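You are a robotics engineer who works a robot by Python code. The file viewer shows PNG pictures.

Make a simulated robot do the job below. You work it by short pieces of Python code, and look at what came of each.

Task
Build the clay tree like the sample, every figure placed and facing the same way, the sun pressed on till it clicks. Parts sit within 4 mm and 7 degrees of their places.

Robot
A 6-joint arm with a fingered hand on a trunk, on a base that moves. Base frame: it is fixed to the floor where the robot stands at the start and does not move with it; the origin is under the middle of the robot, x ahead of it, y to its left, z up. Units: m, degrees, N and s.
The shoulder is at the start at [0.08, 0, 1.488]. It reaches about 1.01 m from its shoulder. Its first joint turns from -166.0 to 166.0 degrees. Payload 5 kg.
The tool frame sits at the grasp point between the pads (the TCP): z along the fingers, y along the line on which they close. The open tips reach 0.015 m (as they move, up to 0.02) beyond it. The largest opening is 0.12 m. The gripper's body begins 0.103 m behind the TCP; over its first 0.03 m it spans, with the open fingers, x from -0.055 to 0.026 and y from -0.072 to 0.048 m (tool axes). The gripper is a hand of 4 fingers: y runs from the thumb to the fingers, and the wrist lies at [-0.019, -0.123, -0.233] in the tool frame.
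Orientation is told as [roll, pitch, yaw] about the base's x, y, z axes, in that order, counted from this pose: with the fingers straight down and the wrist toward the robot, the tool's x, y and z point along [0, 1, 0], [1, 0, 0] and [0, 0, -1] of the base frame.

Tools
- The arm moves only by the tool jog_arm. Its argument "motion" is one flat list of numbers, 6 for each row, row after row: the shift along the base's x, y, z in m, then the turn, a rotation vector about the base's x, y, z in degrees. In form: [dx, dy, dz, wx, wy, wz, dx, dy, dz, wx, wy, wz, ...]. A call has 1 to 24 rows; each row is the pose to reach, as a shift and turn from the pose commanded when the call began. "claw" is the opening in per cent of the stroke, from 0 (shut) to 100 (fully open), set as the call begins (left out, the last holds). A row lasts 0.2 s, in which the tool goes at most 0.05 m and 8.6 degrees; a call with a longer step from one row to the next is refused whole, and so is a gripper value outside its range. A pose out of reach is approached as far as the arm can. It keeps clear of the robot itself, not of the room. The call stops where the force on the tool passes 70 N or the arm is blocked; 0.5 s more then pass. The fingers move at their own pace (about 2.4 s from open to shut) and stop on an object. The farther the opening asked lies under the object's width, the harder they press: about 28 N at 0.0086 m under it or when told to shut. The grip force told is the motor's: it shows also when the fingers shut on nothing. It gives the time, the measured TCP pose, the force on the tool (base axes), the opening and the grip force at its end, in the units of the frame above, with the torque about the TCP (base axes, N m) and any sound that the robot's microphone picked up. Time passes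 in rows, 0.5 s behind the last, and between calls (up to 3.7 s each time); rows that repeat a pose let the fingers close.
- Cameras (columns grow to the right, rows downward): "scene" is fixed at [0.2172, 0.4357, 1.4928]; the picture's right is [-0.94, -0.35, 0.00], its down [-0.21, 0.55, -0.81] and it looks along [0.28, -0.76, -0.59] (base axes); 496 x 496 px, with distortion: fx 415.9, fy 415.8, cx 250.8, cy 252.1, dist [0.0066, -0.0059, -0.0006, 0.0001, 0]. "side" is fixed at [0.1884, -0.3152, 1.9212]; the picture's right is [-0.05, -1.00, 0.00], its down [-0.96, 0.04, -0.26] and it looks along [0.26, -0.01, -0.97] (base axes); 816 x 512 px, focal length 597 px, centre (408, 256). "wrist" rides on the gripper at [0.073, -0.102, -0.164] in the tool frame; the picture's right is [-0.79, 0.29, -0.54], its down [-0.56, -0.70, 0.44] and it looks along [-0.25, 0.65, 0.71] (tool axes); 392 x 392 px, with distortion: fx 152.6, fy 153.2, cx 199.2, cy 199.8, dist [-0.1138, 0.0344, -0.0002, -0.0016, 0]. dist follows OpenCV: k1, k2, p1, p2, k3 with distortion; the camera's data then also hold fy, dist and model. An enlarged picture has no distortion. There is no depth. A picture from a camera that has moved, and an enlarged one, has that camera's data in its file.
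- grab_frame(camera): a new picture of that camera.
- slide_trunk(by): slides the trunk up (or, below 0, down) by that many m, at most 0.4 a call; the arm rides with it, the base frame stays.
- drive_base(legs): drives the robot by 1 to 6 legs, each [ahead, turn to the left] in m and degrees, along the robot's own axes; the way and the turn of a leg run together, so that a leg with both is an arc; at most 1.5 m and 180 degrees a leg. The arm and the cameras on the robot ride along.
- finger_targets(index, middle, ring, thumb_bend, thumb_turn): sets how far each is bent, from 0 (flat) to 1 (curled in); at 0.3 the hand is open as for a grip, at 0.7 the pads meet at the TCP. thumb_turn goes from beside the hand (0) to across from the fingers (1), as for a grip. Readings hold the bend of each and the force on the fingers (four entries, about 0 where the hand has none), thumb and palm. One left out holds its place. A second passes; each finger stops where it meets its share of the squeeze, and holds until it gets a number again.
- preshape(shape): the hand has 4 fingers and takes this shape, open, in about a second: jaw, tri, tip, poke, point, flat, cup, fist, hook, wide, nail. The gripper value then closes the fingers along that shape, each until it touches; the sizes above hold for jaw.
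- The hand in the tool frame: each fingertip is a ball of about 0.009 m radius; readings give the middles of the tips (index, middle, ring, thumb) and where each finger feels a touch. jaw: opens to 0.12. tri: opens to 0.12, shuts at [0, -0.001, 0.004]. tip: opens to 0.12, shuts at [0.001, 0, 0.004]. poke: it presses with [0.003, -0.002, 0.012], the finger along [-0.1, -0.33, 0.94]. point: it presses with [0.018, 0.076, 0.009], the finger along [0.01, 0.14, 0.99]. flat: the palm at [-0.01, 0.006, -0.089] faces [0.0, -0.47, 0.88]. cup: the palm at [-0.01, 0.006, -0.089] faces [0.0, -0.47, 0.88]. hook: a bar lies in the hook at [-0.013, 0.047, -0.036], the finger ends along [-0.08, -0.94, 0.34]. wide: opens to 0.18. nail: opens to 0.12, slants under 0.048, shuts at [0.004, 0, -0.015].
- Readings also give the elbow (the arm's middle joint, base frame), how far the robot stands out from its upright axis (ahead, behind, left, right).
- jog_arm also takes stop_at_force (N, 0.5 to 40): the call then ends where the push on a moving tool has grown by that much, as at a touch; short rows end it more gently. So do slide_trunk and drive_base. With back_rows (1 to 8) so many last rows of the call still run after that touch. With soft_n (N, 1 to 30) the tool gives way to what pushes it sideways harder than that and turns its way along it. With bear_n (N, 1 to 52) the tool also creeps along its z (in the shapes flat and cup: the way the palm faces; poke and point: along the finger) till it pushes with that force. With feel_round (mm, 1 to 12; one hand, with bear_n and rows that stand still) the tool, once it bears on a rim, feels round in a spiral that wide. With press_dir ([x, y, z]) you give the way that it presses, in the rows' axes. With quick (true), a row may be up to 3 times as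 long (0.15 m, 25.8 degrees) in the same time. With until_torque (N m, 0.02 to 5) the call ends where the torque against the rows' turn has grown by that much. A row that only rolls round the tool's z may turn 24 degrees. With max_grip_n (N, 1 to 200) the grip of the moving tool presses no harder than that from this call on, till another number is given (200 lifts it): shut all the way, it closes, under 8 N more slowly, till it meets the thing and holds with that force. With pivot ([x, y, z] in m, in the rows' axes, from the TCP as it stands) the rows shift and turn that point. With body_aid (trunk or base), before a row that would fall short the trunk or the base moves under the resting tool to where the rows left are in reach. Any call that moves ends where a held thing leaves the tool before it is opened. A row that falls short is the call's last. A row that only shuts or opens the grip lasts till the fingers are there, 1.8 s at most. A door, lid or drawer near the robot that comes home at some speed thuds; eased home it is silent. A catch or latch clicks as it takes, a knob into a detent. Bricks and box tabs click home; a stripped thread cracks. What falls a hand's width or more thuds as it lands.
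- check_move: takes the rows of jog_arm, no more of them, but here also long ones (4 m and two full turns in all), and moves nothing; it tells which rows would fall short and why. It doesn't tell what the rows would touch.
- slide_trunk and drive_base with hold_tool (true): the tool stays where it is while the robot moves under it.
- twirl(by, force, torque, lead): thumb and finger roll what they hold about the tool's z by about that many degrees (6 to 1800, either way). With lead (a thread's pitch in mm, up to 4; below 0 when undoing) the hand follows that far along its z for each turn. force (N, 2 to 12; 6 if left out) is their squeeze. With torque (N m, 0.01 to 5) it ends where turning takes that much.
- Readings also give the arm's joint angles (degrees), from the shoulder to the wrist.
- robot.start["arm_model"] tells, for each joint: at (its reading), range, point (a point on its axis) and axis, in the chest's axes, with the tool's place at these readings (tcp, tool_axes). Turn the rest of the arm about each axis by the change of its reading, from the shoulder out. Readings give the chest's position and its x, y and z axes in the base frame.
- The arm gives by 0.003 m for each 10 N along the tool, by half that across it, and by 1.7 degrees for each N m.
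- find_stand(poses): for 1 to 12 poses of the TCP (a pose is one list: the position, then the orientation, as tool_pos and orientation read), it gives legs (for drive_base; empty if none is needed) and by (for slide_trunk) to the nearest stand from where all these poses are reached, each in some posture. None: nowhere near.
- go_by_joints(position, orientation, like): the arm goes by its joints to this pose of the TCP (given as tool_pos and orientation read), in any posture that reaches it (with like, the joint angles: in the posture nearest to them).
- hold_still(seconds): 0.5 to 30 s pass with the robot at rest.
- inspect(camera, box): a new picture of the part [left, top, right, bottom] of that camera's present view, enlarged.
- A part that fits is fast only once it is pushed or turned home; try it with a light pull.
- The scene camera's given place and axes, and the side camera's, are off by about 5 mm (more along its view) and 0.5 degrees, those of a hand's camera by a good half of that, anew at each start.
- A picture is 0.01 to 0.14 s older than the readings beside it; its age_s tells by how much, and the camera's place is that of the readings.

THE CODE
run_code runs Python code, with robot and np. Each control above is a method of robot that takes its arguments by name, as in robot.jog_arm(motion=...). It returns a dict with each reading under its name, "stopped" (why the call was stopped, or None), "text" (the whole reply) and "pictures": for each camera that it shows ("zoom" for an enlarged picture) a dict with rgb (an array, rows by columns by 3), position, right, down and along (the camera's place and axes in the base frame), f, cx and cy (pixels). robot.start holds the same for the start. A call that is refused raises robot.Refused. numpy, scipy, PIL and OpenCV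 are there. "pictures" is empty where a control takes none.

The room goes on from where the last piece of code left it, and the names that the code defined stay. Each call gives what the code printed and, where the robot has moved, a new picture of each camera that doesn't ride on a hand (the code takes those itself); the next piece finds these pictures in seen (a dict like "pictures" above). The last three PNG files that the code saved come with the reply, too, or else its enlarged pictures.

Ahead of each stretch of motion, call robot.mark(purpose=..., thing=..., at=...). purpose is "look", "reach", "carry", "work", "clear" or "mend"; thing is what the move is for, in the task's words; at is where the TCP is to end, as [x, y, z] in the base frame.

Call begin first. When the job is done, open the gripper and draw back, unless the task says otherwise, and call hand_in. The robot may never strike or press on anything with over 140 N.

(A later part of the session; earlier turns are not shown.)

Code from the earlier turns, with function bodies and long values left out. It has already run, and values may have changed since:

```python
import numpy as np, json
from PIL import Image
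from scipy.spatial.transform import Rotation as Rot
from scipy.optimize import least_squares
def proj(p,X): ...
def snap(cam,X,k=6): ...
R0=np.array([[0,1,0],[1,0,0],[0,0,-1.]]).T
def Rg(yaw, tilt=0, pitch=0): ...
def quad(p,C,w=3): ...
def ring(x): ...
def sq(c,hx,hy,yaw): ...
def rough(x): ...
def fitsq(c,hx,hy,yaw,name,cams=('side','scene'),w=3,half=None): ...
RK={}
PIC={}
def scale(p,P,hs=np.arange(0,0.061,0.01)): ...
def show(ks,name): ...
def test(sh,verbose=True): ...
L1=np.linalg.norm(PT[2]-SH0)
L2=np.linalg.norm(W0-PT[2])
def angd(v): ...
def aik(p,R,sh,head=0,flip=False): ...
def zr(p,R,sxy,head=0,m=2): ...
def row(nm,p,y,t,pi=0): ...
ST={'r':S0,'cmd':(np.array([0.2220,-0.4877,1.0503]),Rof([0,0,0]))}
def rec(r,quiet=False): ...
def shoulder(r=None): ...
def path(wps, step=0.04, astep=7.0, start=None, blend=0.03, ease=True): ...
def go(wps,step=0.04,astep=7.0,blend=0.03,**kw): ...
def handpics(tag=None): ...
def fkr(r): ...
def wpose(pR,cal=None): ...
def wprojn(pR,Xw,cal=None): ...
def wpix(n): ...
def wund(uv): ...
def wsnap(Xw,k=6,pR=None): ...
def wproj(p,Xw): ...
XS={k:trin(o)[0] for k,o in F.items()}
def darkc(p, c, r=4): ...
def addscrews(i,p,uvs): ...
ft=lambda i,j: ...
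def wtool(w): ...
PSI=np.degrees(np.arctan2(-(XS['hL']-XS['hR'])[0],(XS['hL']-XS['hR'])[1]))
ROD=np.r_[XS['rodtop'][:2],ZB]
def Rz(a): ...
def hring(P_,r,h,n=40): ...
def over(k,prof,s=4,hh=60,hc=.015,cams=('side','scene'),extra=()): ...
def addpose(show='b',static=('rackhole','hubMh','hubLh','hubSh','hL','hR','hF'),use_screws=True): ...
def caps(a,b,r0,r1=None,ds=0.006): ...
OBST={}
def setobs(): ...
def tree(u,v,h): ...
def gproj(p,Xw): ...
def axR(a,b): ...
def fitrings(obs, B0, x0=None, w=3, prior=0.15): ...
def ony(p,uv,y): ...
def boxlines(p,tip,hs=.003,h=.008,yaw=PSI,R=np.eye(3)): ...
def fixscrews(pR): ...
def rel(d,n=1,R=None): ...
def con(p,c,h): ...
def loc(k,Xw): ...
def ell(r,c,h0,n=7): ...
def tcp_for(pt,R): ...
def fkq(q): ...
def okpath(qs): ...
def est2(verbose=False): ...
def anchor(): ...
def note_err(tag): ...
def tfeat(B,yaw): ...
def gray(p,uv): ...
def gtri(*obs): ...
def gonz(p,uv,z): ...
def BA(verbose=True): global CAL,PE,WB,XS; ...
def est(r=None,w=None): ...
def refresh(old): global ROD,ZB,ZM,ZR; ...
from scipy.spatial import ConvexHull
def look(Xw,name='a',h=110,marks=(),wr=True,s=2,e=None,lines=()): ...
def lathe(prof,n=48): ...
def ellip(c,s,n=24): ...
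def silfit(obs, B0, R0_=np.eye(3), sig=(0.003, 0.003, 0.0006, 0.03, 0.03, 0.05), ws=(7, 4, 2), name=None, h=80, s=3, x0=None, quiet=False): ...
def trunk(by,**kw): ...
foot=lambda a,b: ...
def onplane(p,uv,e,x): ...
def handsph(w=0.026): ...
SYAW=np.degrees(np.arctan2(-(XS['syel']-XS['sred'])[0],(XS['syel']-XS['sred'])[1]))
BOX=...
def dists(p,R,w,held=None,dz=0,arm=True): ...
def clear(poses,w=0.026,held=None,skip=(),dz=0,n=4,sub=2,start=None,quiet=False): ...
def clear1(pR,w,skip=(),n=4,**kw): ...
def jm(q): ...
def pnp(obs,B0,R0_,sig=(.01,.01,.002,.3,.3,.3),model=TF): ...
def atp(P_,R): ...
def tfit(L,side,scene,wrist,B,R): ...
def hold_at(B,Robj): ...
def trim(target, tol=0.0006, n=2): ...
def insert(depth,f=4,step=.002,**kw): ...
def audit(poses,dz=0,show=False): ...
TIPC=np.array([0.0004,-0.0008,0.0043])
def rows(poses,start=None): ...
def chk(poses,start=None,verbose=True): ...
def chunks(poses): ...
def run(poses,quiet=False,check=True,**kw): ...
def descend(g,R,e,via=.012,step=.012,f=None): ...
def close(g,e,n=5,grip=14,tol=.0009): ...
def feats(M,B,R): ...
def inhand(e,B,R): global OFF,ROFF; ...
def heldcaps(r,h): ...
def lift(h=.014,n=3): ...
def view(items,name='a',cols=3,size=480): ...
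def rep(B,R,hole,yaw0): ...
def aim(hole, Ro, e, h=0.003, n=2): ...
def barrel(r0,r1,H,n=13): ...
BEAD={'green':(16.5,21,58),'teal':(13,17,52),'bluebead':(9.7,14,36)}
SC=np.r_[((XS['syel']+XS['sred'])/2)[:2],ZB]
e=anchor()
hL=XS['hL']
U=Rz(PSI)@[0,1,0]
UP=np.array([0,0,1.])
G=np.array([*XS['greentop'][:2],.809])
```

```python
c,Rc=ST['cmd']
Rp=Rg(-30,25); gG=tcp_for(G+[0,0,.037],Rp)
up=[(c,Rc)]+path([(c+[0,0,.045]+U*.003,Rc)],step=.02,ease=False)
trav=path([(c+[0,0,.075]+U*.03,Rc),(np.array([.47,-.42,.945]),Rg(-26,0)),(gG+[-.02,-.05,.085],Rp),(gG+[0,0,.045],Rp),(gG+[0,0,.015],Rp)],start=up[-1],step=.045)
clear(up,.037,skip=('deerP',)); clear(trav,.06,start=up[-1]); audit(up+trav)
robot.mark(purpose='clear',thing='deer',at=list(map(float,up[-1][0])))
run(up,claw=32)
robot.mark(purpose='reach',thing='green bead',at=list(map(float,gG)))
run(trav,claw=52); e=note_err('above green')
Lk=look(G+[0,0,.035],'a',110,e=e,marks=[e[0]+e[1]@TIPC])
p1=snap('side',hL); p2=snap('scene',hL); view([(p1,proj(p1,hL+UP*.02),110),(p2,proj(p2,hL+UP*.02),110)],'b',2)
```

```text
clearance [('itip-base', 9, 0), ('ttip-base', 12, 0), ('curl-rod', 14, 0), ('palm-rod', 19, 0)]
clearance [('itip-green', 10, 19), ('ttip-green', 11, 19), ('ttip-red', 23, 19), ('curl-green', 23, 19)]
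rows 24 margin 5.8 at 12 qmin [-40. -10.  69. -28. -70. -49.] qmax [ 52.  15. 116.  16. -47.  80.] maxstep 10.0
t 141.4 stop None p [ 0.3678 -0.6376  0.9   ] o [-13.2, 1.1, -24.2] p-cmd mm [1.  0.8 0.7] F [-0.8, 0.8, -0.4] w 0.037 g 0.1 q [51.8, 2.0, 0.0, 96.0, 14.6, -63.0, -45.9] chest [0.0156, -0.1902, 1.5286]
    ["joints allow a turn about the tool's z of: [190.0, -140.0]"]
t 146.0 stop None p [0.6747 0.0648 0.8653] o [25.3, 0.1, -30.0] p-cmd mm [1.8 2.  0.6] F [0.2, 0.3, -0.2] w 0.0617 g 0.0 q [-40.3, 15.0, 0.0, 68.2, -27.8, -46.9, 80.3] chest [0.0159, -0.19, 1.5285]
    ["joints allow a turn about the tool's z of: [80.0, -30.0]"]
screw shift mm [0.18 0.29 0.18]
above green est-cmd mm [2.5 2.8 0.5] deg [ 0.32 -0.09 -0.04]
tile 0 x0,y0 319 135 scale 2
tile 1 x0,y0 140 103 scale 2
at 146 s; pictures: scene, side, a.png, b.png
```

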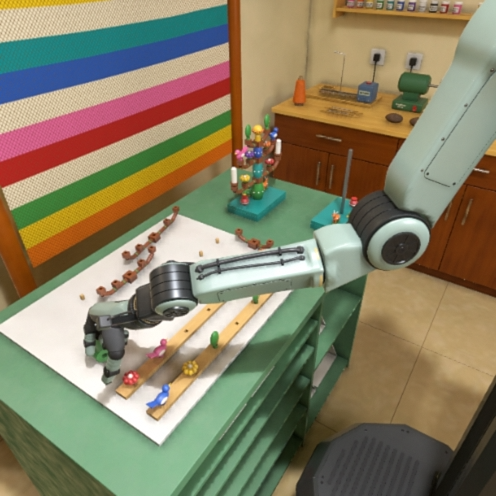

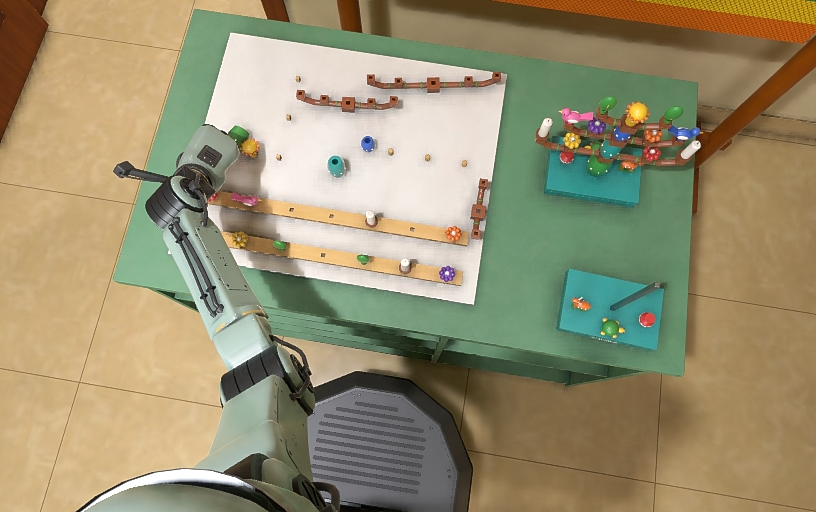

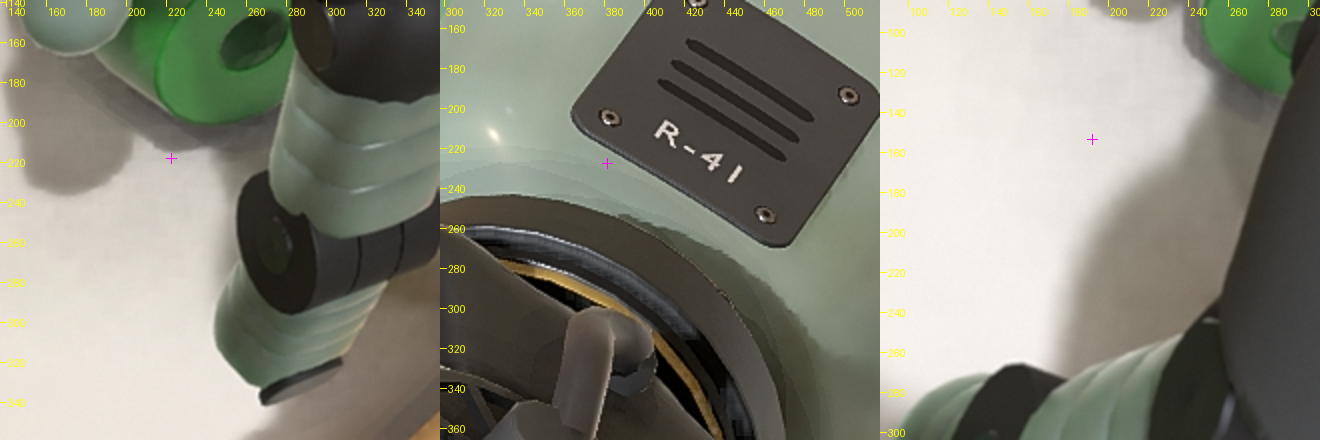

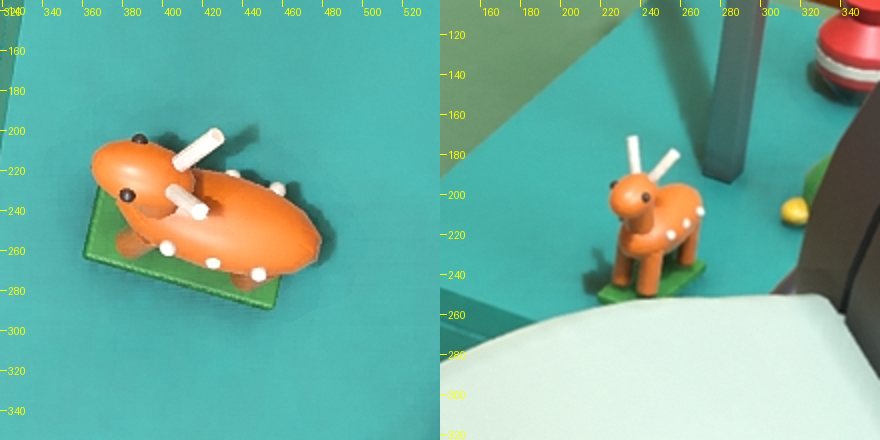

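```python
print(ST['r']['text'])
Xb=np.array([.73,.03,.83])
ps=[snap('side',Xb,4),snap('scene',Xb,4)]; w=robot.grab_frame(camera='wrist')['pictures']['wrist']
Image.fromarray(ps[0]['rgb']).save('a.png'); Image.fromarray(ps[1]['rgb']).resize((992,992),Image.BICUBIC).save('b.png'); Image.fromarray(w['rgb']).resize((784,784),Image.BICUBIC).save('c.png')
for p,R in trav: print(p.round(3),Rot.from_matrix(R@R0.T).as_euler('xyz',degrees=True).round())
```

```text
clock: 146.0
tool_pos: [0.6747, 0.0648, 0.8653]
orientation: [25.3, 0.1, -30.0]
wrist_force: [0.2, 0.3, -0.2]
wrist_torque: [-0.01, 0.01, 0.0]
gripper_width: 0.0617
grasp_force: 0.0
shape: tip
bend: [0.48, 0.93, 0.95, 0.49, 1.0]
finger forces: [0.0, 0.1, 0.0, 0.1, 0.1, 0.0]
fingertips: [[0.0006, 0.0401, 0.0051], [-0.0122, -0.0049, -0.0559], [-0.0333, -0.0077, -0.0654], [0.0006, -0.0408, 0.0048]]
joint angles: [-40.3, 15.0, 0.0, 68.2, -27.8, -46.9, 80.3]
elbow: [0.2189, -0.136, 1.1457]
joints allow a turn about the tool's z of: [80.0, -30.0]
trunk travel left (down, up): [-0.809, 0.031]
robot x, y, heading: [0.0172, -0.1892, -11.2]
stands out: [0.658, 0.296, 0.426, 0.338]
chest position: [0.0159, -0.19, 1.5285]
chest axes: [[0.9808, -0.1949, -0.0001], [0.1949, 0.9808, -0.0002], [0.0001, 0.0002, 1.0]]
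[ 0.371 -0.624  0.915] [-13.   1. -24.]
[ 0.385 -0.59   0.931] [-12.   1. -24.]
[ 0.404 -0.552  0.934] [ -9.   1. -25.]
[ 0.423 -0.513  0.937] [ -6.   1. -25.]
[ 0.443 -0.474  0.941] [ -4.   0. -25.]
[ 0.462 -0.436  0.944] [ -1.   0. -26.]
[ 0.48  -0.396  0.944] [  1.  -0. -26.]
[ 0.497 -0.357  0.943] [  4.  -0. -27.]
[ 0.514 -0.317  0.943] [  6.  -0. -27.]
[ 0.531 -0.277  0.942] [  8.  -0. -27.]
[ 0.547 -0.237  0.941] [ 11.  -0. -28.]
[ 0.564 -0.197  0.94 ] [ 13.  -0. -28.]
[ 0.581 -0.157  0.939] [ 15.  -0. -28.]
[ 0.598 -0.117  0.938] [ 17.  -0. -29.]
[ 0.615 -0.077  0.937] [ 20.  -0. -29.]
[ 0.632 -0.037  0.936] [ 22.  -0. -30.]
[0.648 0.002 0.933] [ 24.  -0. -30.]
[0.662 0.037 0.916] [ 25.   0. -30.]
[0.672 0.061 0.885] [ 25.   0. -30.]
[0.673 0.063 0.865] [ 25.   0. -30.]
at 146 s; pictures: a.png, b.png, c.png
```

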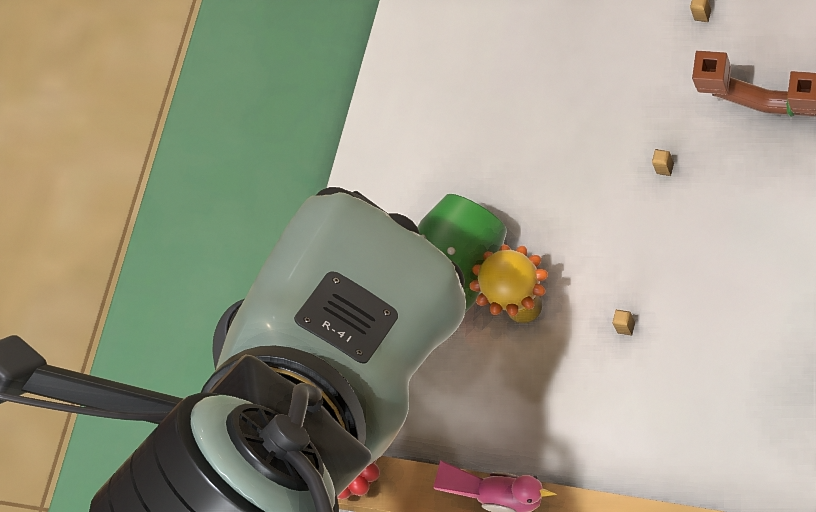

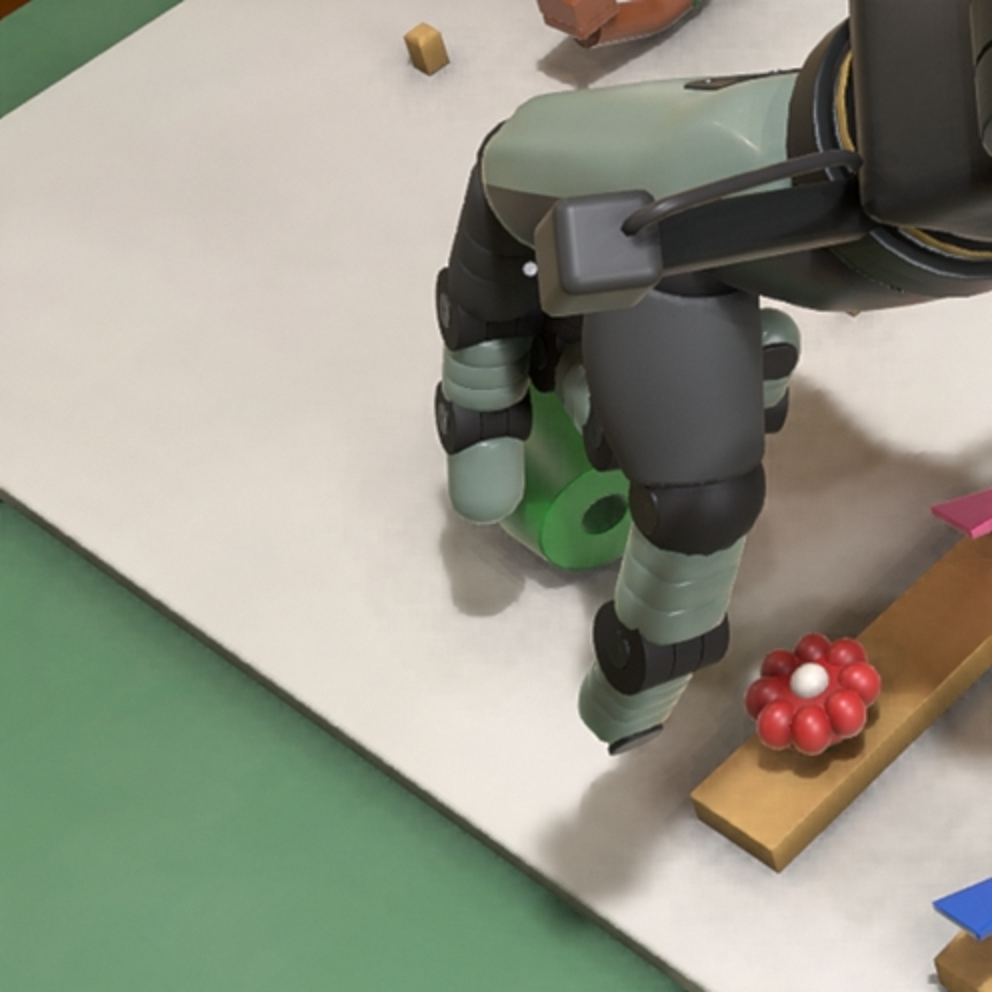

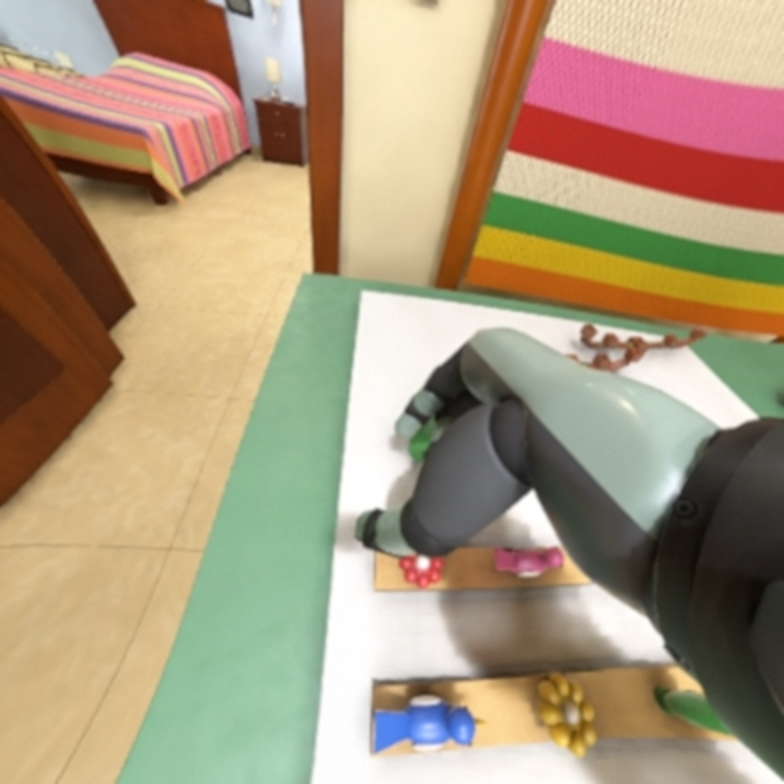

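```python
Xb=np.array([.728,.025,.83])
pS=snap('side',Xb); pC=snap('scene',Xb)
GB=lathe([(r,h-29) for r,h in barrel(16.3,21,58)])
def Rly(yaw): return Rz(yaw)@Rot.from_euler('y',90,degrees=True).as_matrix()
def outl(p,P_): U_=gproj(p,P_); hv=ConvexHull(U_).vertices; return U_[np.r_[hv,hv[0]]]
Pw=Xb+GB@Rly(-33).T
sun=ellip([0,0,31],[14.5]*3)+RK['sun']
view([(pS,proj(pS,Xb),120,dict(lines=[outl(pS,Pw),outl(pS,sun)])),(pC,proj(pC,Xb),120,dict(lines=[outl(pC,Pw),outl(pC,sun)]))],'a',2,720)
```

```text
tile 0 x0,y0 286 135 scale 3
tile 1 x0,y0 125 127 scale 3
at 146 s; pictures: a.png
```

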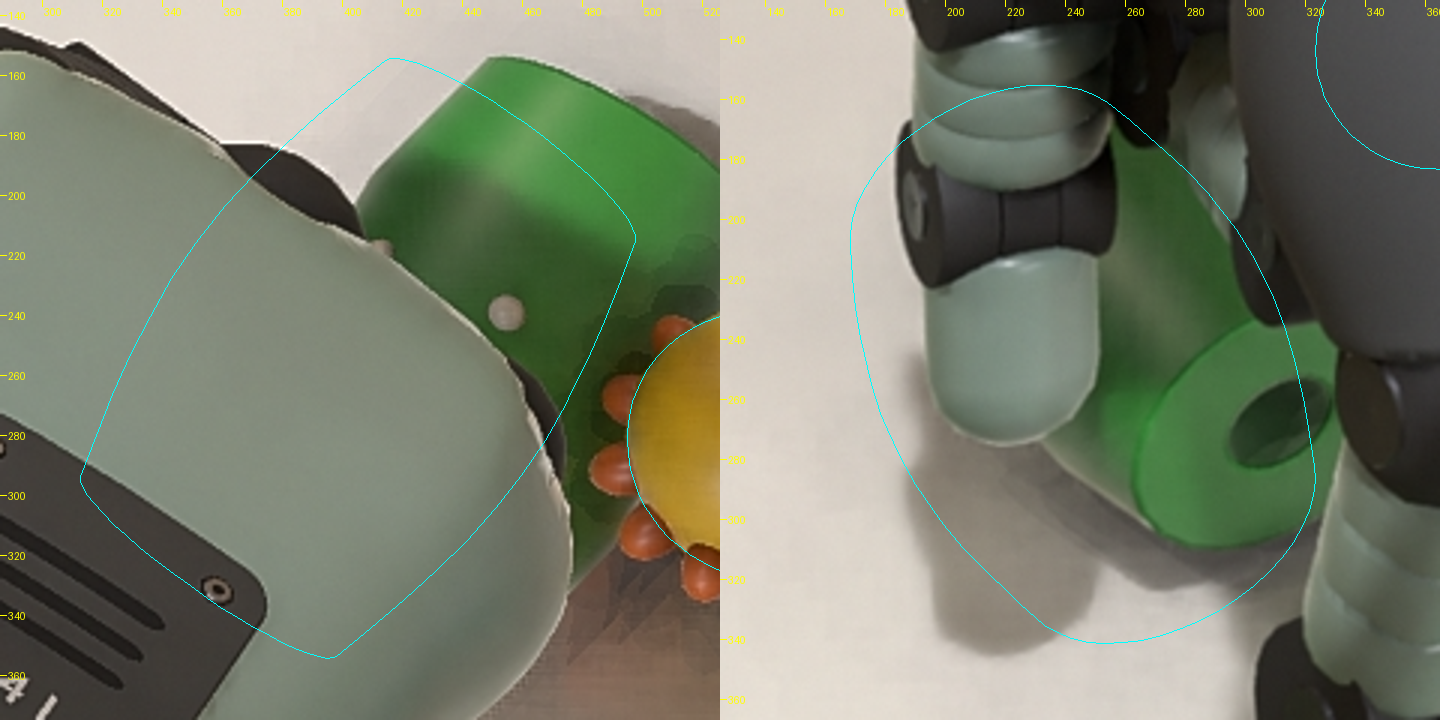

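```python
def ringpts(B,R,r,h): return B+hring(np.zeros(3),r,h,60)@R.T
def res(x):
    B=np.array([x[0],x[1],x[2]]); R=Rz(x[3])@Rot.from_euler('y',90+x[4],degrees=True).as_matrix(); o=[]
    def dmin(p,ring,pts):
        U_=proj(p,ring); return [np.min(np.linalg.norm(U_-q,axis=1)) for q in pts]
    hr=lambda r,h:B+hring(np.zeros(3),r,h,600)@R.T
    o+=dmin(pC,hr(x[5],-29),[(263,288),(268,264),(280,247),(295,236),(268,302),(284,310),(305,308),(322,302)])
    o+=dmin(pC,hr(6.2,-29),[(295,275),(303,283),(318,277),(328,262),(321,253),(305,259)])
    o+=dmin(pS,hr(x[5],29),[(451,154),(470,157),(495,169),(520,187)])
    o+=list(proj(pS,B+R@[0,0,0])*0)+[(x[2]-.83)*1e3]
    return np.array(o)
s=least_squares(res,[.728,.012,.83,-33,0,16.3],x_scale=[.001,.001,.001,1,1,1]); print(s.x,res(s.x).round(1))
Xb=s.x[:3]; Rb=Rz(s.x[3])@Rot.from_euler('y',90+s.x[4],degrees=True).as_matrix()
pS2=snap('side',Xb); Pw=Xb+GB@Rb.T
view([(pS2,proj(pS2,Xb),120,dict(lines=[outl(pS2,Pw),outl(pS2,sun)])),(pC,proj(pC,Xb),120,dict(lines=[outl(pC,Pw),proj(pC,ringpts(Xb,Rb,16.3,-29)),proj(pC,ringpts(Xb,Rb,6.2,-29))]))],'a',2,720)
print('sun in bead frame',Rb.T@(RK['sun']+[0,0,.031]-Xb))
```

```text
[  0.727    0.0105   0.8295 -28.0103   0.6094  17.1966] [ 1.   0.2  1.1  0.4  0.1  0.1  0.4  0.5  1.   0.1  1.1  1.5  1.1  1.7  0.1  0.4  0.2  0.4  0.   0.  -0.5]
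tile 0 x0,y0 288 137 scale 3
tile 1 x0,y0 155 98 scale 3
sun in bead frame [-0.0106 -0.0371  0.0013]
at 146 s; pictures: a.png
```

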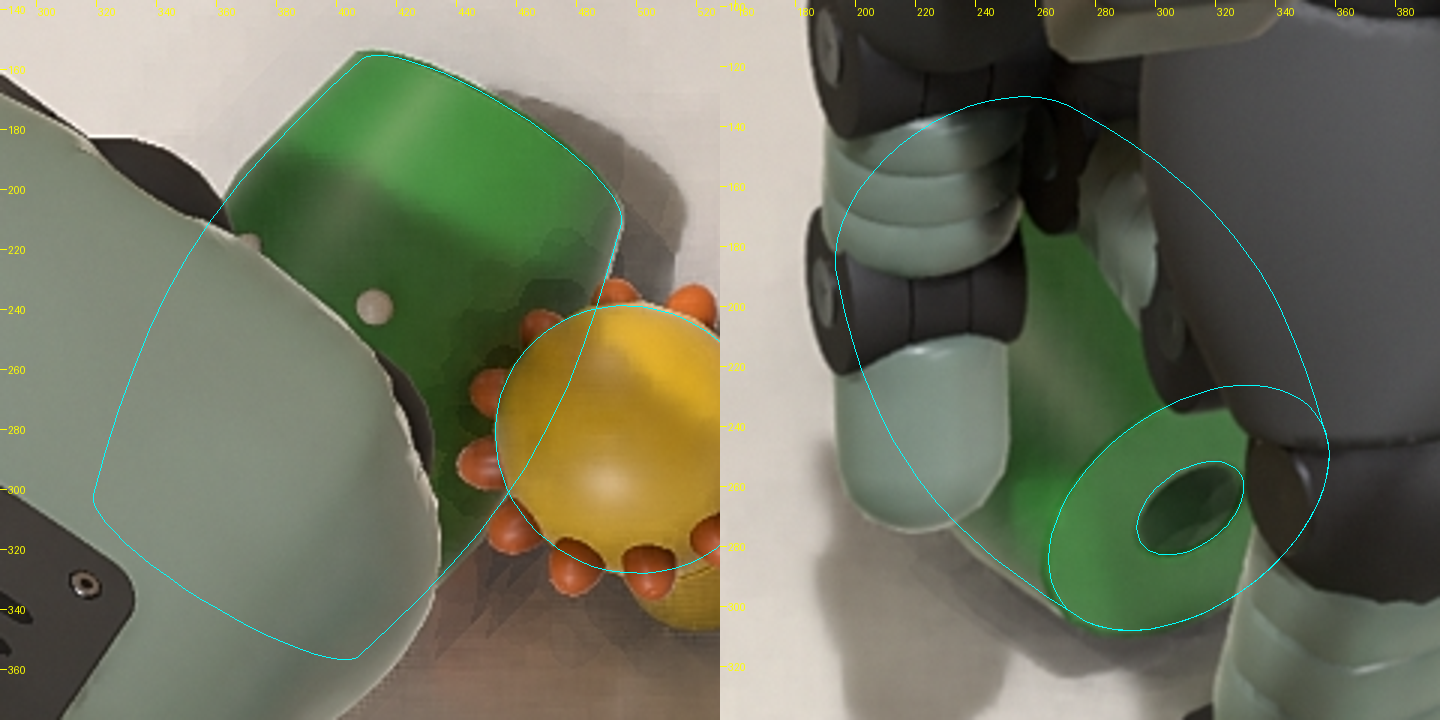

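```python
Xb=np.array([.727,.0108,.83]); AY=-29
def lying(X,ay): a=Rz(ay)@[1,0,0]; return np.array([[*(X+a*t),r] for t,r in((-.016,.019),(-.008,.021),(0,.021),(.008,.021),(.016,.019))]+[[*(X+a*t+Rz(ay)@[0,.013*np.cos(q),.013*np.sin(q)]),.004] for t in(-.025,.025) for q in np.arange(12)*np.pi/6])
OBST['green']=lying(Xb,AY)
def upright(P_,r0,r1,H): return np.array([[*(P_+[0,0,h]),r1] for h in np.linspace(r1,H-r1,4)]+[[*(P_+[(r0-.003)*np.cos(q),(r0-.003)*np.sin(q),H-.003]),.0035] for q in np.arange(16)*np.pi/8])
OBST['teal']=upright(np.array([.6631,-.1932,.809]),.0135,.017,.052); OBST['bluebead']=upright(np.array([.7131,-.2556,.809]),.01,.014,.036)
sh,hd=shoulder(); out=[]
for x in np.arange(.64,.82,.02):
  for y in np.arange(-.14,.061,.02):
    X=np.array([x,y,.83])
    l=Rz(12.1)@(X-BOX['mat'][0])
    if abs(l[1])>.299-.035: continue
    if min((np.linalg.norm(S[:,:2]-X[:2],axis=1)-S[:,3]).min() for k,S in OBST.items() if k!='green')<.04: continue
    for psi in(-30,-15,0,15,30,45,60,75):
        R=Rg(psi,-53); g=tcp_for(X+Rz(psi)@[0,.006,0],R); q=aik(g,R,sh,hd); m=jm(q)
        if m<5: continue
        o=clear([(g,R)],.056,skip=('green',),sub=1,start=(g,R),quiet=True,n=6); o=[a for a in o if not(a[0][1]=='mat' and 'tip' in a[0][0])]
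        out.append((round(o[0][1][0]*1e3),round(m),round(x,2),round(y,2),psi,o[0][0],q.round()))
out.sort(key=lambda a:-a[0])
for a in out[:25]: print(a)
print(L1,L2)
```

```text
(17, 13, np.float64(0.64), np.float64(-0.14), 75, ('ttip', 'teal'), array([ -10.,   -3.,   76.,   60.,  -30., -137.]))
(17, 25, np.float64(0.78), np.float64(-0.04), 75, ('ttip', 'pin1'), array([ -22.,   23.,   42.,   74.,  -16., -147.]))
(16, 16, np.float64(0.66), np.float64(-0.12), 75, ('index', 'pink'), array([ -14.,    0.,   73.,   58.,  -27., -134.]))
(16, 30, np.float64(0.7), np.float64(0.06), 75, ('thumb', 'red'), array([-37.,  14.,  56.,  13.,  -9., -79.]))
(16, 20, np.float64(0.72), np.float64(-0.14), 15, ('palm', 'sun'), array([-36.,  29.,  32., -76., -49.,  40.]))
(15, 12, np.float64(0.64), np.float64(-0.14), 60, ('thumb', 'rack1'), array([-20.,  -4.,  78.,  17., -13., -84.]))
(15, 28, np.float64(0.68), np.float64(0.04), 60, ('thumb', 'rack1'), array([-44.,  12.,  58., -59., -20.,   1.]))
(15, 31, np.float64(0.7), np.float64(0.04), 60, ('thumb', 'red'), array([-42.,  15.,  54., -61., -18.,   3.]))
(15, 23, np.float64(0.72), np.float64(0.04), 45, ('thumb', 'red'), array([-46.,  27.,  35., -80., -32.,  33.]))
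(14, 27, np.float64(0.68), np.float64(0.06), 75, ('thumb', 'red'), array([-39.,  11.,  60.,   5., -10., -71.]))
(14, 29, np.float64(0.7), np.float64(-0.14), 15, ('palm', 'sun'), array([-37.,  24.,  41., -73., -51.,  35.]))
(13, 33, np.float64(0.74), np.float64(-0.14), 30, ('itip', 'pin1'), array([-31.,  21.,  45., -74., -33.,  25.]))
(12, 15, np.float64(0.64), np.float64(-0.14), 45, ('ttip', 'rack1'), array([-29.,  -1.,  75., -52., -22.,  -6.]))
(12, 30, np.float64(0.7), np.float64(-0.14), 30, ('cam', 'yellow'), array([-33.,  14.,  56., -69., -36.,  19.]))
(12, 29, np.float64(0.7), np.float64(0.04), 75, ('ttip', 'sun'), array([-35.,  13.,  58.,  24., -10., -91.]))
(12, 13, np.float64(0.72), np.float64(-0.12), 15, ('cam', 'blue'), array([-38.,  32.,  25., -78., -50.,  44.]))
(11, 14, np.float64(0.64), np.float64(-0.12), 75, ('index', 'pink'), array([ -14.,   -2.,   76.,   58.,  -27., -133.]))
(11, 16, np.float64(0.66), np.float64(-0.12), 60, ('index', 'pink'), array([-23.,  -0.,  74.,   7., -13., -73.]))
(11, 11, np.float64(0.74), np.float64(0.04), 45, ('cam', 'blue'), array([-45.,  33.,  23., -90., -31.,  43.]))
(10, 19, np.float64(0.66), np.float64(-0.12), 45, ('itip', 'pin2'), array([-31.,   3.,  71., -55., -23.,  -2.]))
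(10, 33, np.float64(0.72), np.float64(-0.14), 30, ('cam', 'yellow'), array([-32.,  17.,  51., -71., -35.,  22.]))
(9, 21, np.float64(0.64), np.float64(-0.14), 30, ('ttip', 'rack1'), array([-36.,   5.,  68., -65., -40.,  17.]))
(9, 34, np.float64(0.66), np.float64(-0.12), 15, ('index', 'pin2'), array([-41.,  18.,  50., -70., -55.,  33.]))
(9, 25, np.float64(0.66), np.float64(-0.12), 30, ('itip', 'pin2'), array([-38.,   9.,  63., -67., -41.,  19.]))
(9, 35, np.float64(0.72), np.float64(0.04), 60, ('ttip', 'sun'), array([-41.,  19.,  48., -65., -16.,   6.]))
0.4090195716588633 0.342139401414102
at 146 s; pictures: none, as the robot has not moved
```

```python
for X in([.71,.045],[.715,.05],[.705,.05]):
  for psi in(55,60):
    R=Rg(psi,-53); g=tcp_for(np.array([*X,.83])+Rz(psi)@[0,.006,0],R); print(X,psi,end=' '); clear1((g,R),.056,skip=('green','mat'),n=3); audit([(g,R)])
c,Rc=anchor(); Rc=ST['cmd'][1]
Re=Rg(AY,-12); ge=tcp_for(Xb+[0,0,.003],Re)
ps=path([(c+[0,0,.035],Rg(-30,20)),(ge+[0,0,.055],Re),(ge+[0,0,.035],Re)],step=.02,blend=.015)
clear(ps,.076); clear(path([(ge,Re)],start=ps[-1],step=.01),.076,start=ps[-1]); audit(ps+[(ge,Re)])
```

```text
[0.71, 0.045] 55 clearance [('thumb-red', 13, 0), ('itip-table', 20, 0), ('ttip-table', 21, 0)]
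rows 1 margin 35.2 at 0 qmin [-44.  20.  47. -71. -23.  16.] qmax [-44.  20.  47. -71. -23.  16.] maxstep 0
[0.71, 0.045] 60 clearance [('thumb-red', 15, 0), ('ttip-sun', 19, 0), ('itip-table', 20, 0)]
rows 1 margin 33.6 at 0 qmin [-42.  18.  50. -64. -17.   6.] qmax [-42.  18.  50. -64. -17.   6.] maxstep 0
[0.715, 0.05] 55 clearance [('thumb-red', 13, 0), ('itip-table', 20, 0), ('ttip-table', 21, 0)]
rows 1 margin 32.8 at 0 qmin [-44.  21.  45. -73. -23.  18.] qmax [-44.  21.  45. -73. -23.  18.] maxstep 0
[0.715, 0.05] 60 clearance [('thumb-red', 15, 0), ('itip-table', 20, 0), ('ttip-sun', 21, 0)]
rows 1 margin 35.0 at 0 qmin [-42.  19.  48. -66. -17.   8.] qmax [-42.  19.  48. -66. -17.   8.] maxstep 0
[0.705, 0.05] 55 clearance [('thumb-red', 10, 0), ('itip-table', 20, 0), ('ttip-table', 21, 0)]
rows 1 margin 35.4 at 0 qmin [-45.  19.  48. -71. -24.  16.] qmax [-45.  19.  48. -71. -24.  16.] maxstep 0
[0.705, 0.05] 60 clearance [('thumb-red', 12, 0), ('itip-table', 20, 0), ('ttip-table', 21, 0)]
rows 1 margin 33.3 at 0 qmin [-43.  17.  51. -64. -18.   6.] qmax [-43.  17.  51. -64. -18.   6.] maxstep 0
clearance [('itip-green', 16, 0), ('ttip-green', 20, 8), ('index-green', 27, 0), ('ttip-red', 28, 0)]
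clearance [('ttip-green', 3, 4), ('itip-green', 3, 4), ('index-green', 13, 4), ('itip-mat', 14, 4)]
OUT OF REACH at [9]
at 146 s; pictures: 593_zoom.png
```

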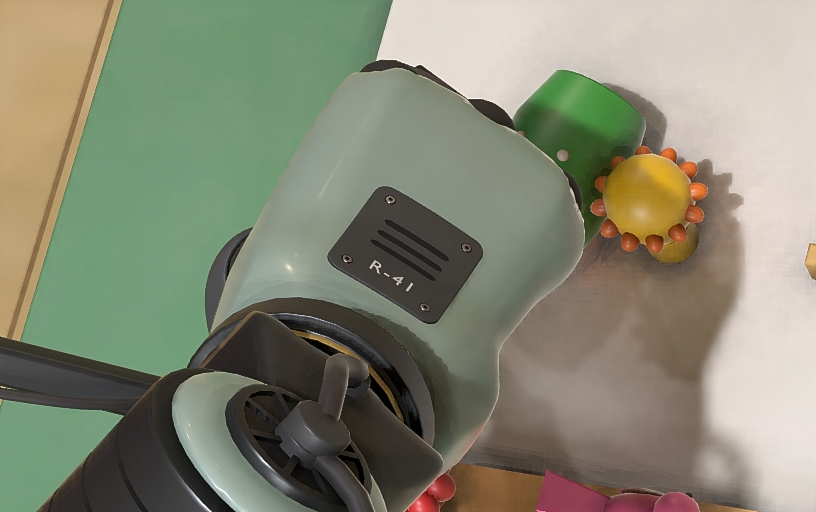

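```python
for tilt,pitch in((0,0),(0,8),(-5,8),(5,0),(5,5)):
    R=Rg(AY,tilt,pitch)
    for X in(Xb,np.array([.71,.047,.83])):
        g=tcp_for(X+[0,0,.003],R); print(tilt,pitch,end=' '); clear1((g,R),.076,skip=('green','mat','table'),n=3); audit([(g,R)])
for t in(25,30,37):
  for yaw in(-25,-15,0):
    R=Rg(yaw,t); g=tcp_for(tree(0,0,.209+.036+.01),R); print('top',t,yaw,end=' '); audit([(g,R)])
    g=tcp_for(tree(0,0,.036),R); print('   low',end=' '); clear1((g,R),.054,dz=-.21)
```

```text
0 0 clearance [('curl-sun', 15, 0), ('itip-sun', 32, 0), ('ttip-sun', 34, 0)]
rows 1 margin 22.4 at 0 qmin [-38.  36.  34. -38. -54.  74.] qmax [-38.  36.  34. -38. -54.  74.] maxstep 0
0 0 clearance [('curl-sun', 20, 0), ('thumb-red', 25, 0), ('ttip-red', 26, 0)]
rows 1 margin 20.9 at 0 qmin [-42.  37.  33. -39. -56.  78.] qmax [-42.  37.  33. -39. -56.  78.] maxstep 0
0 8 clearance [('curl-sun', 15, 0), ('itip-sun', 31, 0), ('thumb-red', 32, 0)]
rows 1 margin 23.3 at 0 qmin [-40.  33.  35. -49. -53.  83.] qmax [-40.  33.  35. -49. -53.  83.] maxstep 0
0 8 clearance [('thumb-red', 20, 0), ('ttip-red', 21, 0), ('ttip-rack1', 22, 0)]
rows 1 margin 20.7 at 0 qmin [-45.  35.  33. -50. -55.  88.] qmax [-45.  35.  33. -50. -55.  88.] maxstep 0
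-5 8 clearance [('curl-sun', 18, 0), ('itip-sun', 31, 0), ('thumb-red', 32, 0)]
rows 1 margin 11.0 at 0 qmin [-41.  40.  23. -53. -53.  87.] qmax [-41.  40.  23. -53. -53.  87.] maxstep 0
-5 8 clearance [('thumb-red', 21, 0), ('ttip-rack1', 22, 0), ('thumb-rack1', 22, 0)]
OUT OF REACH at [0]
5 0 clearance [('curl-sun', 12, 0), ('itip-sun', 32, 0), ('ttip-sun', 34, 0)]
rows 1 margin 30.1 at 0 qmin [-37.  31.  42. -35. -52.  73.] qmax [-37.  31.  42. -35. -52.  73.] maxstep 0
5 0 clearance [('curl-sun', 15, 0), ('thumb-red', 23, 0), ('ttip-red', 24, 0)]
rows 1 margin 29.4 at 0 qmin [-41.  32.  41. -36. -54.  77.] qmax [-41.  32.  41. -36. -54.  77.] maxstep 0
5 5 clearance [('curl-sun', 12, 0), ('itip-sun', 31, 0), ('thumb-red', 33, 0)]
rows 1 margin 30.6 at 0 qmin [-38.  30.  43. -42. -51.  79.] qmax [-38.  30.  43. -42. -51.  79.] maxstep 0
5 5 clearance [('curl-sun', 18, 0), ('thumb-red', 20, 0), ('ttip-red', 22, 0)]
rows 1 margin 29.3 at 0 qmin [-43.  31.  41. -43. -53.  83.] qmax [-43.  31.  41. -43. -53.  83.] maxstep 0
top 25 -25 rows 1 margin 12.7 at 0 qmin [  68.   29.   84.   45. -102.  -31.] qmax [  68.   29.   84.   45. -102.  -31.] maxstep 0
   low clearance [('ttip-turtleP', 6, 0), ('curl-rod', 14, 0), ('palm-rod', 18, 0), ('ttip-rod', 22, 0)]
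top 25 -15 rows 1 margin 8.7 at 0 qmin [  67.   34.   76.   46. -106.  -40.] qmax [  67.   34.   76.   46. -106.  -40.] maxstep 0
   low clearance [('ttip-turtleP', 6, 0), ('curl-rod', 14, 0), ('palm-rod', 18, 0), ('ttip-rod', 22, 0)]
top 25 0 rows 1 margin 3.4 at 0 qmin [  66.   40.   65.   46. -112.  -53.] qmax [  66.   40.   65.   46. -112.  -53.] maxstep 0
   low clearance [('ttip-turtleP', 8, 0), ('curl-rod', 13, 0), ('palm-rod', 17, 0), ('ttip-rod', 22, 0)]
top 30 -25 rows 1 margin 12.1 at 0 qmin [  69.   31.   79.   48. -103.  -30.] qmax [  69.   31.   79.   48. -103.  -30.] maxstep 0
   low clearance [('ttip-turtleP', 6, 0), ('curl-rod', 17, 0), ('curl-potP', 20, 0), ('ttip-rod', 22, 0)]
top 30 -15 rows 1 margin 8.1 at 0 qmin [  68.   36.   71.   48. -107.  -39.] qmax [  68.   36.   71.   48. -107.  -39.] maxstep 0
   low clearance [('ttip-turtleP', 6, 0), ('curl-rod', 17, 0), ('ttip-rod', 22, 0), ('curl-potP', 23, 0)]
top 30 0 rows 1 margin 3.0 at 0 qmin [  66.   43.   57.   47. -112.  -53.] qmax [  66.   43.   57.   47. -112.  -53.] maxstep 0
   low clearance [('ttip-turtleP', 8, 0), ('curl-rod', 16, 0), ('ttip-rod', 22, 0), ('itip-rod', 22, 0)]
top 37 -25 rows 1 margin 11.5 at 0 qmin [  70.   33.   72.   52. -104.  -30.] qmax [  70.   33.   72.   52. -104.  -30.] maxstep 0
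   low clearance [('ttip-turtleP', 6, 0), ('curl-potP', 13, 0), ('curl-rod', 20, 0), ('ttip-rod', 22, 0)]
top 37 -15 rows 1 margin 7.5 at 0 qmin [  69.   39.   62.   52. -108.  -39.] qmax [  69.   39.   62.   52. -108.  -39.] maxstep 0
   low clearance [('ttip-turtleP', 6, 0), ('curl-potP', 16, 0), ('curl-rod', 20, 0), ('ttip-rod', 22, 0)]
top 37 0 rows 1 margin 3.4 at 0 qmin [  66.   48.   45.   48. -112.  -54.] qmax [  66.   48.   45.   48. -112.  -54.] maxstep 0
   low clearance [('ttip-turtleP', 8, 0), ('curl-rod', 20, 0), ('ttip-rod', 22, 0), ('itip-rod', 22, 0)]
at 146 s; pictures: none, as the robot has not moved
```

```python
Re=Rg(AY,2); ge=tcp_for(Xb+[0,0,.003],Re)
ps=path([(c+[0,0,.033],Rg(-30,20)),(ge+[0,0,.055],Re),(ge+[0,0,.035],Re)],step=.02,blend=.015)
clear(ps,.078); audit(ps+[(ge,Re)])
robot.mark(purpose='mend',thing='green bead',at=list(map(float,ge)))
run(ps,claw=67); e=note_err('above lying')
Lk=look(Xb,'a',140,e=e,s=2,lines=[ringpts(Xb,Rb,17,-29),ringpts(Xb,Rb,17,29)],marks=[e[0]+e[1]@np.array(ST['r']['fingertips'][i]) for i in(0,3)])
print(ST['r']['fingertips'],ST['r']['bend'])
```

```text
clearance [('itip-green', 16, 0), ('ttip-green', 21, 7), ('index-green', 27, 0), ('ttip-red', 28, 0)]
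rows 9 margin 25.9 at 8 qmin [-41.  15.  38. -37. -64.  66.] qmax [-37.  34.  72. -27. -50.  78.] maxstep 12.0
t 148.6 stop None p [0.7256 0.0071 0.8704] o [2.4, -0.1, -29.3] p-cmd mm [-1.8 -2.8 -1.9] F [-0.5, -0.4, 0.7] w 0.0817 g 0.1 q [-37.2, 30.1, 0.0, 50.5, -33.3, -60.2, 67.7] chest [0.0159, -0.1901, 1.5286]
    ["joints allow a turn about the tool's z of: [20.0, -100.0]"]
screw shift mm [-0.01  0.7   0.23]
above lying est-cmd mm [-1.  -2.4 -1.3] deg [ 0.31 -0.29 -0.29]
[[-0.0001, 0.0482, 0.0048], [-0.0122, -0.0049, -0.0559], [-0.0333, -0.0077, -0.0654], [0.0, -0.0497, 0.0035]] [0.43, 0.93, 0.95, 0.43, 1.0]
at 149 s; pictures: scene, side, a.png
```

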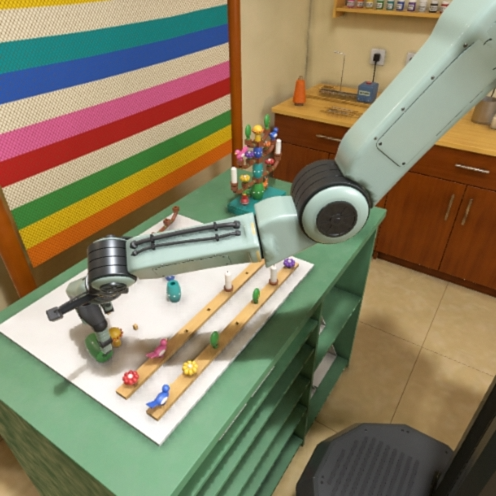

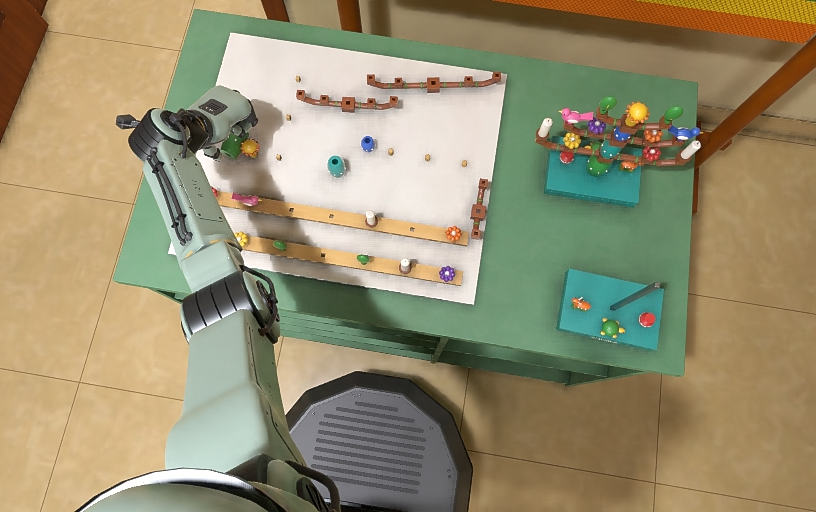

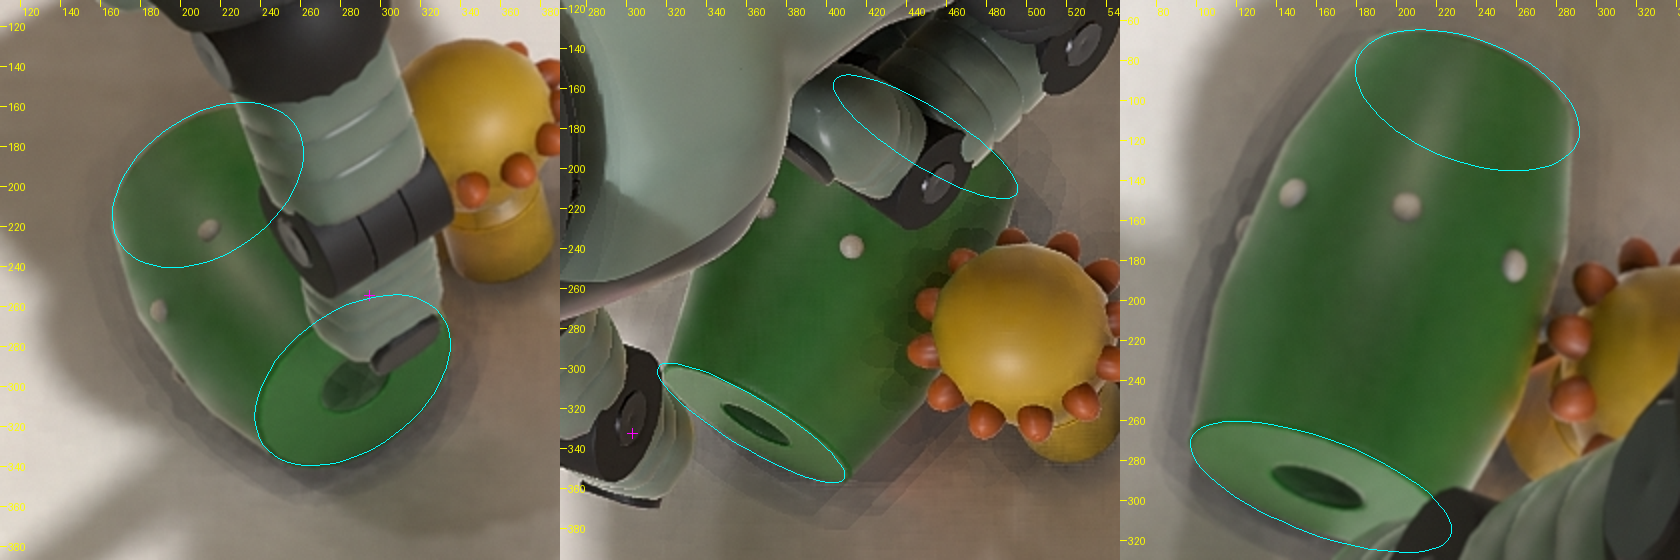

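```python
Re=Rg(-28.5,2); ge=tcp_for(Xb+[0,0,.002],Re)
e=descend(ge,Re,e,f=5); e=close(ge,e,n=5)
Lk=look(Xb,'a',140,e=e,s=2,lines=[ringpts(Xb,Rb,17,-29),ringpts(Xb,Rb,17,29)])
```

```text
screw shift mm [-0.07  0.58  0.15]
at grasp est-cmd mm [ 1.2 -0.6 -0.1] deg [ 0.38 -0.32 -0.84]
t 152.0 stop None p [0.7254 0.0096 0.8364] o [2.5, -0.1, -29.3] p-cmd mm [-1.  -0.9  0.1] F [0.6, 0.8, 0.4] w 0.0555 g 12.1 q [-37.4, 33.5, 0.0, 38.2, -36.7, -53.0, 74.1] chest [0.0159, -0.1901, 1.5285]
    ['mean force: [0.09, -0.21, 0.18]', 'touch: [[-0.0004, 0.0298, 0.0032], -, -, [0.0001, -0.0275, 0.002]]', "joints allow a turn about the tool's z of: [10.0, -90.0]"]
[0.0005, 0.0366, 0.0059] [0.0003, -0.0373, 0.004] [1.1, 0.0, 0.0, 0.0, 0.8, 0.1]
at 152 s; pictures: scene, side, a.png
```

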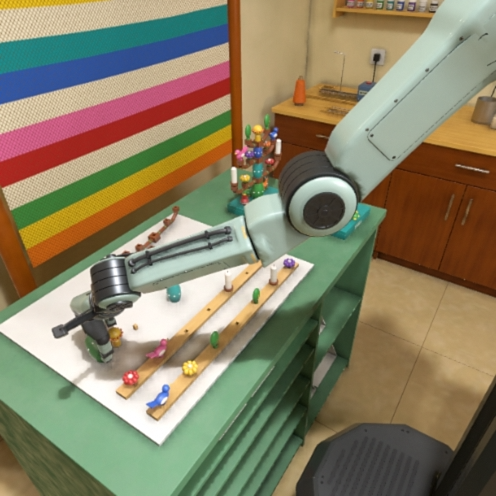

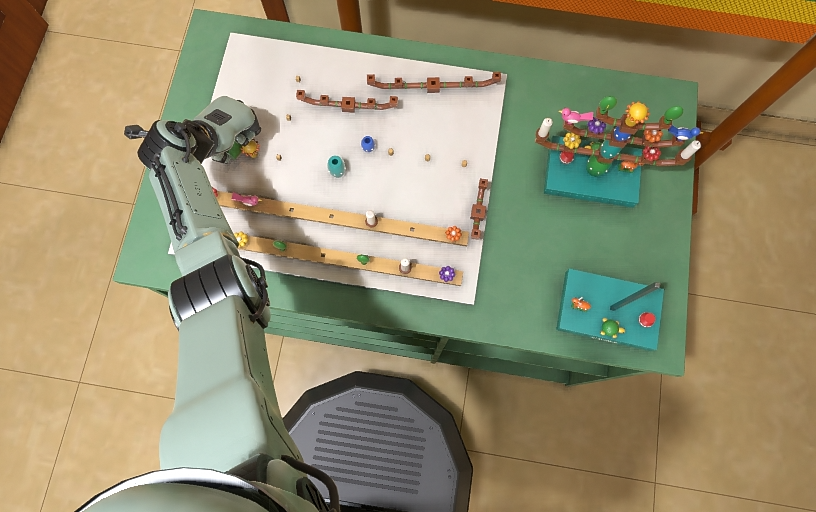

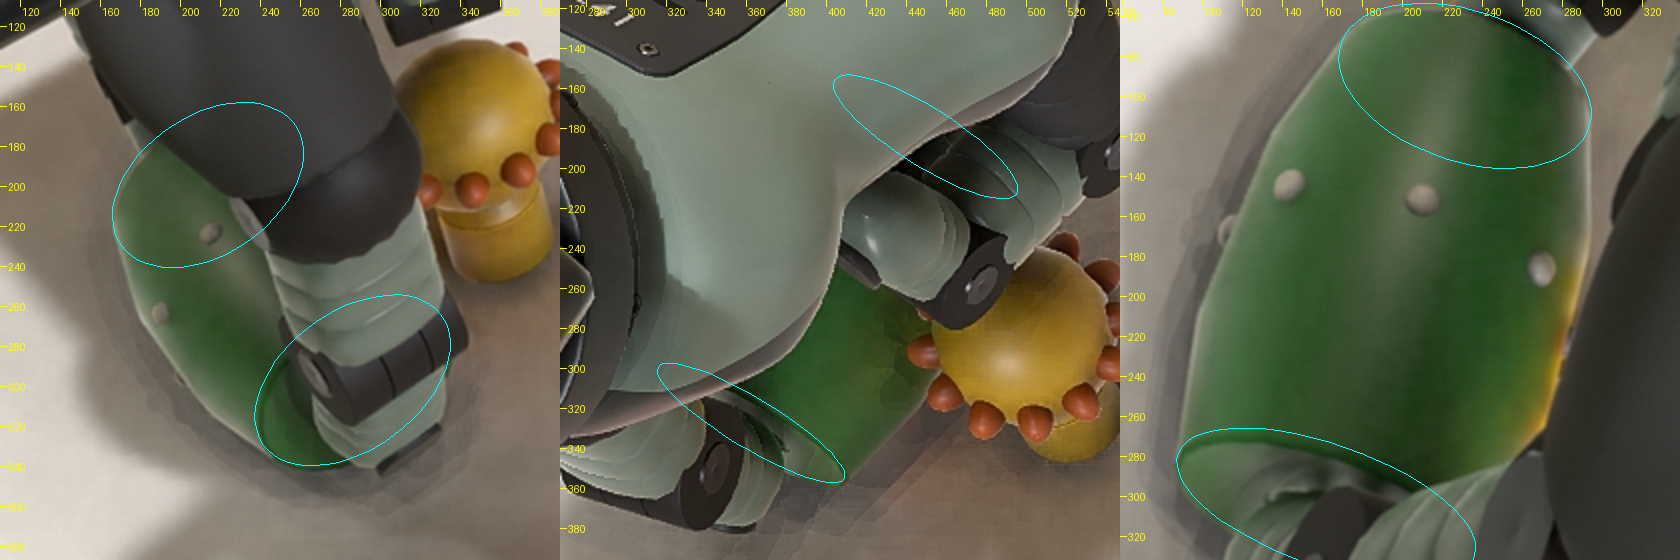

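```python
c,Rc=ST['cmd']; nn=Rz(AY)@[0,1,0]; X2=np.array([.712,.048,.83]); d=X2-Xb
robot.mark(purpose='mend',thing='green bead',at=list(map(float,c+d)))
ps=[(c,Rc)]+path([(c+nn*.006+UP*.003,Rc),(c+nn*.015+UP*.006,Rc),(c+d+UP*.006,Rc),(c+d+UP*.003,Rc)],step=.012,blend=.004)
r=run(ps); print(r['finger forces']); e=note_err('over mat')
e=insert(e[0][2]-c[2]+.0015,f=2,step=.002)
```

```text
t 153.8 stop None p [0.7091 0.0469 0.8382] o [2.4, -0.2, -29.3] p-cmd mm [-1.7 -0.2 -1.3] F [0.3, -0.2, -1.8] w 0.0488 g 13.9 q [-41.6, 33.8, 0.0, 38.1, -37.7, -55.6, 77.9] chest [0.016, -0.1901, 1.5286]
    ['touch: [[-0.0012, 0.0284, 0.001], -, -, [0.0007, -0.0305, 0.0009]]', "joints allow a turn about the tool's z of: [10.0, -90.0]"]
[11.7, 0.0, 0.1, 0.1, 12.3, 0.0]
screw shift mm [0.31 0.27 0.26]
over mat est-cmd mm [-2.2  0.5 -1.2] deg [ 0.28 -0.36 -0.84]
t 154.6 stop None p [0.7082 0.0472 0.8373] o [2.4, -0.1, -29.3] p-cmd mm [-2.6  0.1  1.1] F [-0.4, 0.6, -1.1] w 0.0485 g 14.2 q [-41.6, 34.3, 0.0, 36.6, -38.0, -54.9, 78.5] chest [0.0161, -0.19, 1.5286]
    ['touch: [[-0.0014, 0.0284, 0.001], -, -, [-0.0002, -0.0304, 0.0005]]', "joints allow a turn about the tool's z of: [10.0, -90.0]"]
went mm [ 0.2  0.5 -2.3]
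at 155 s; pictures: scene, side, 616_zoom.png, 618_zoom.png, 622_zoom.png
```

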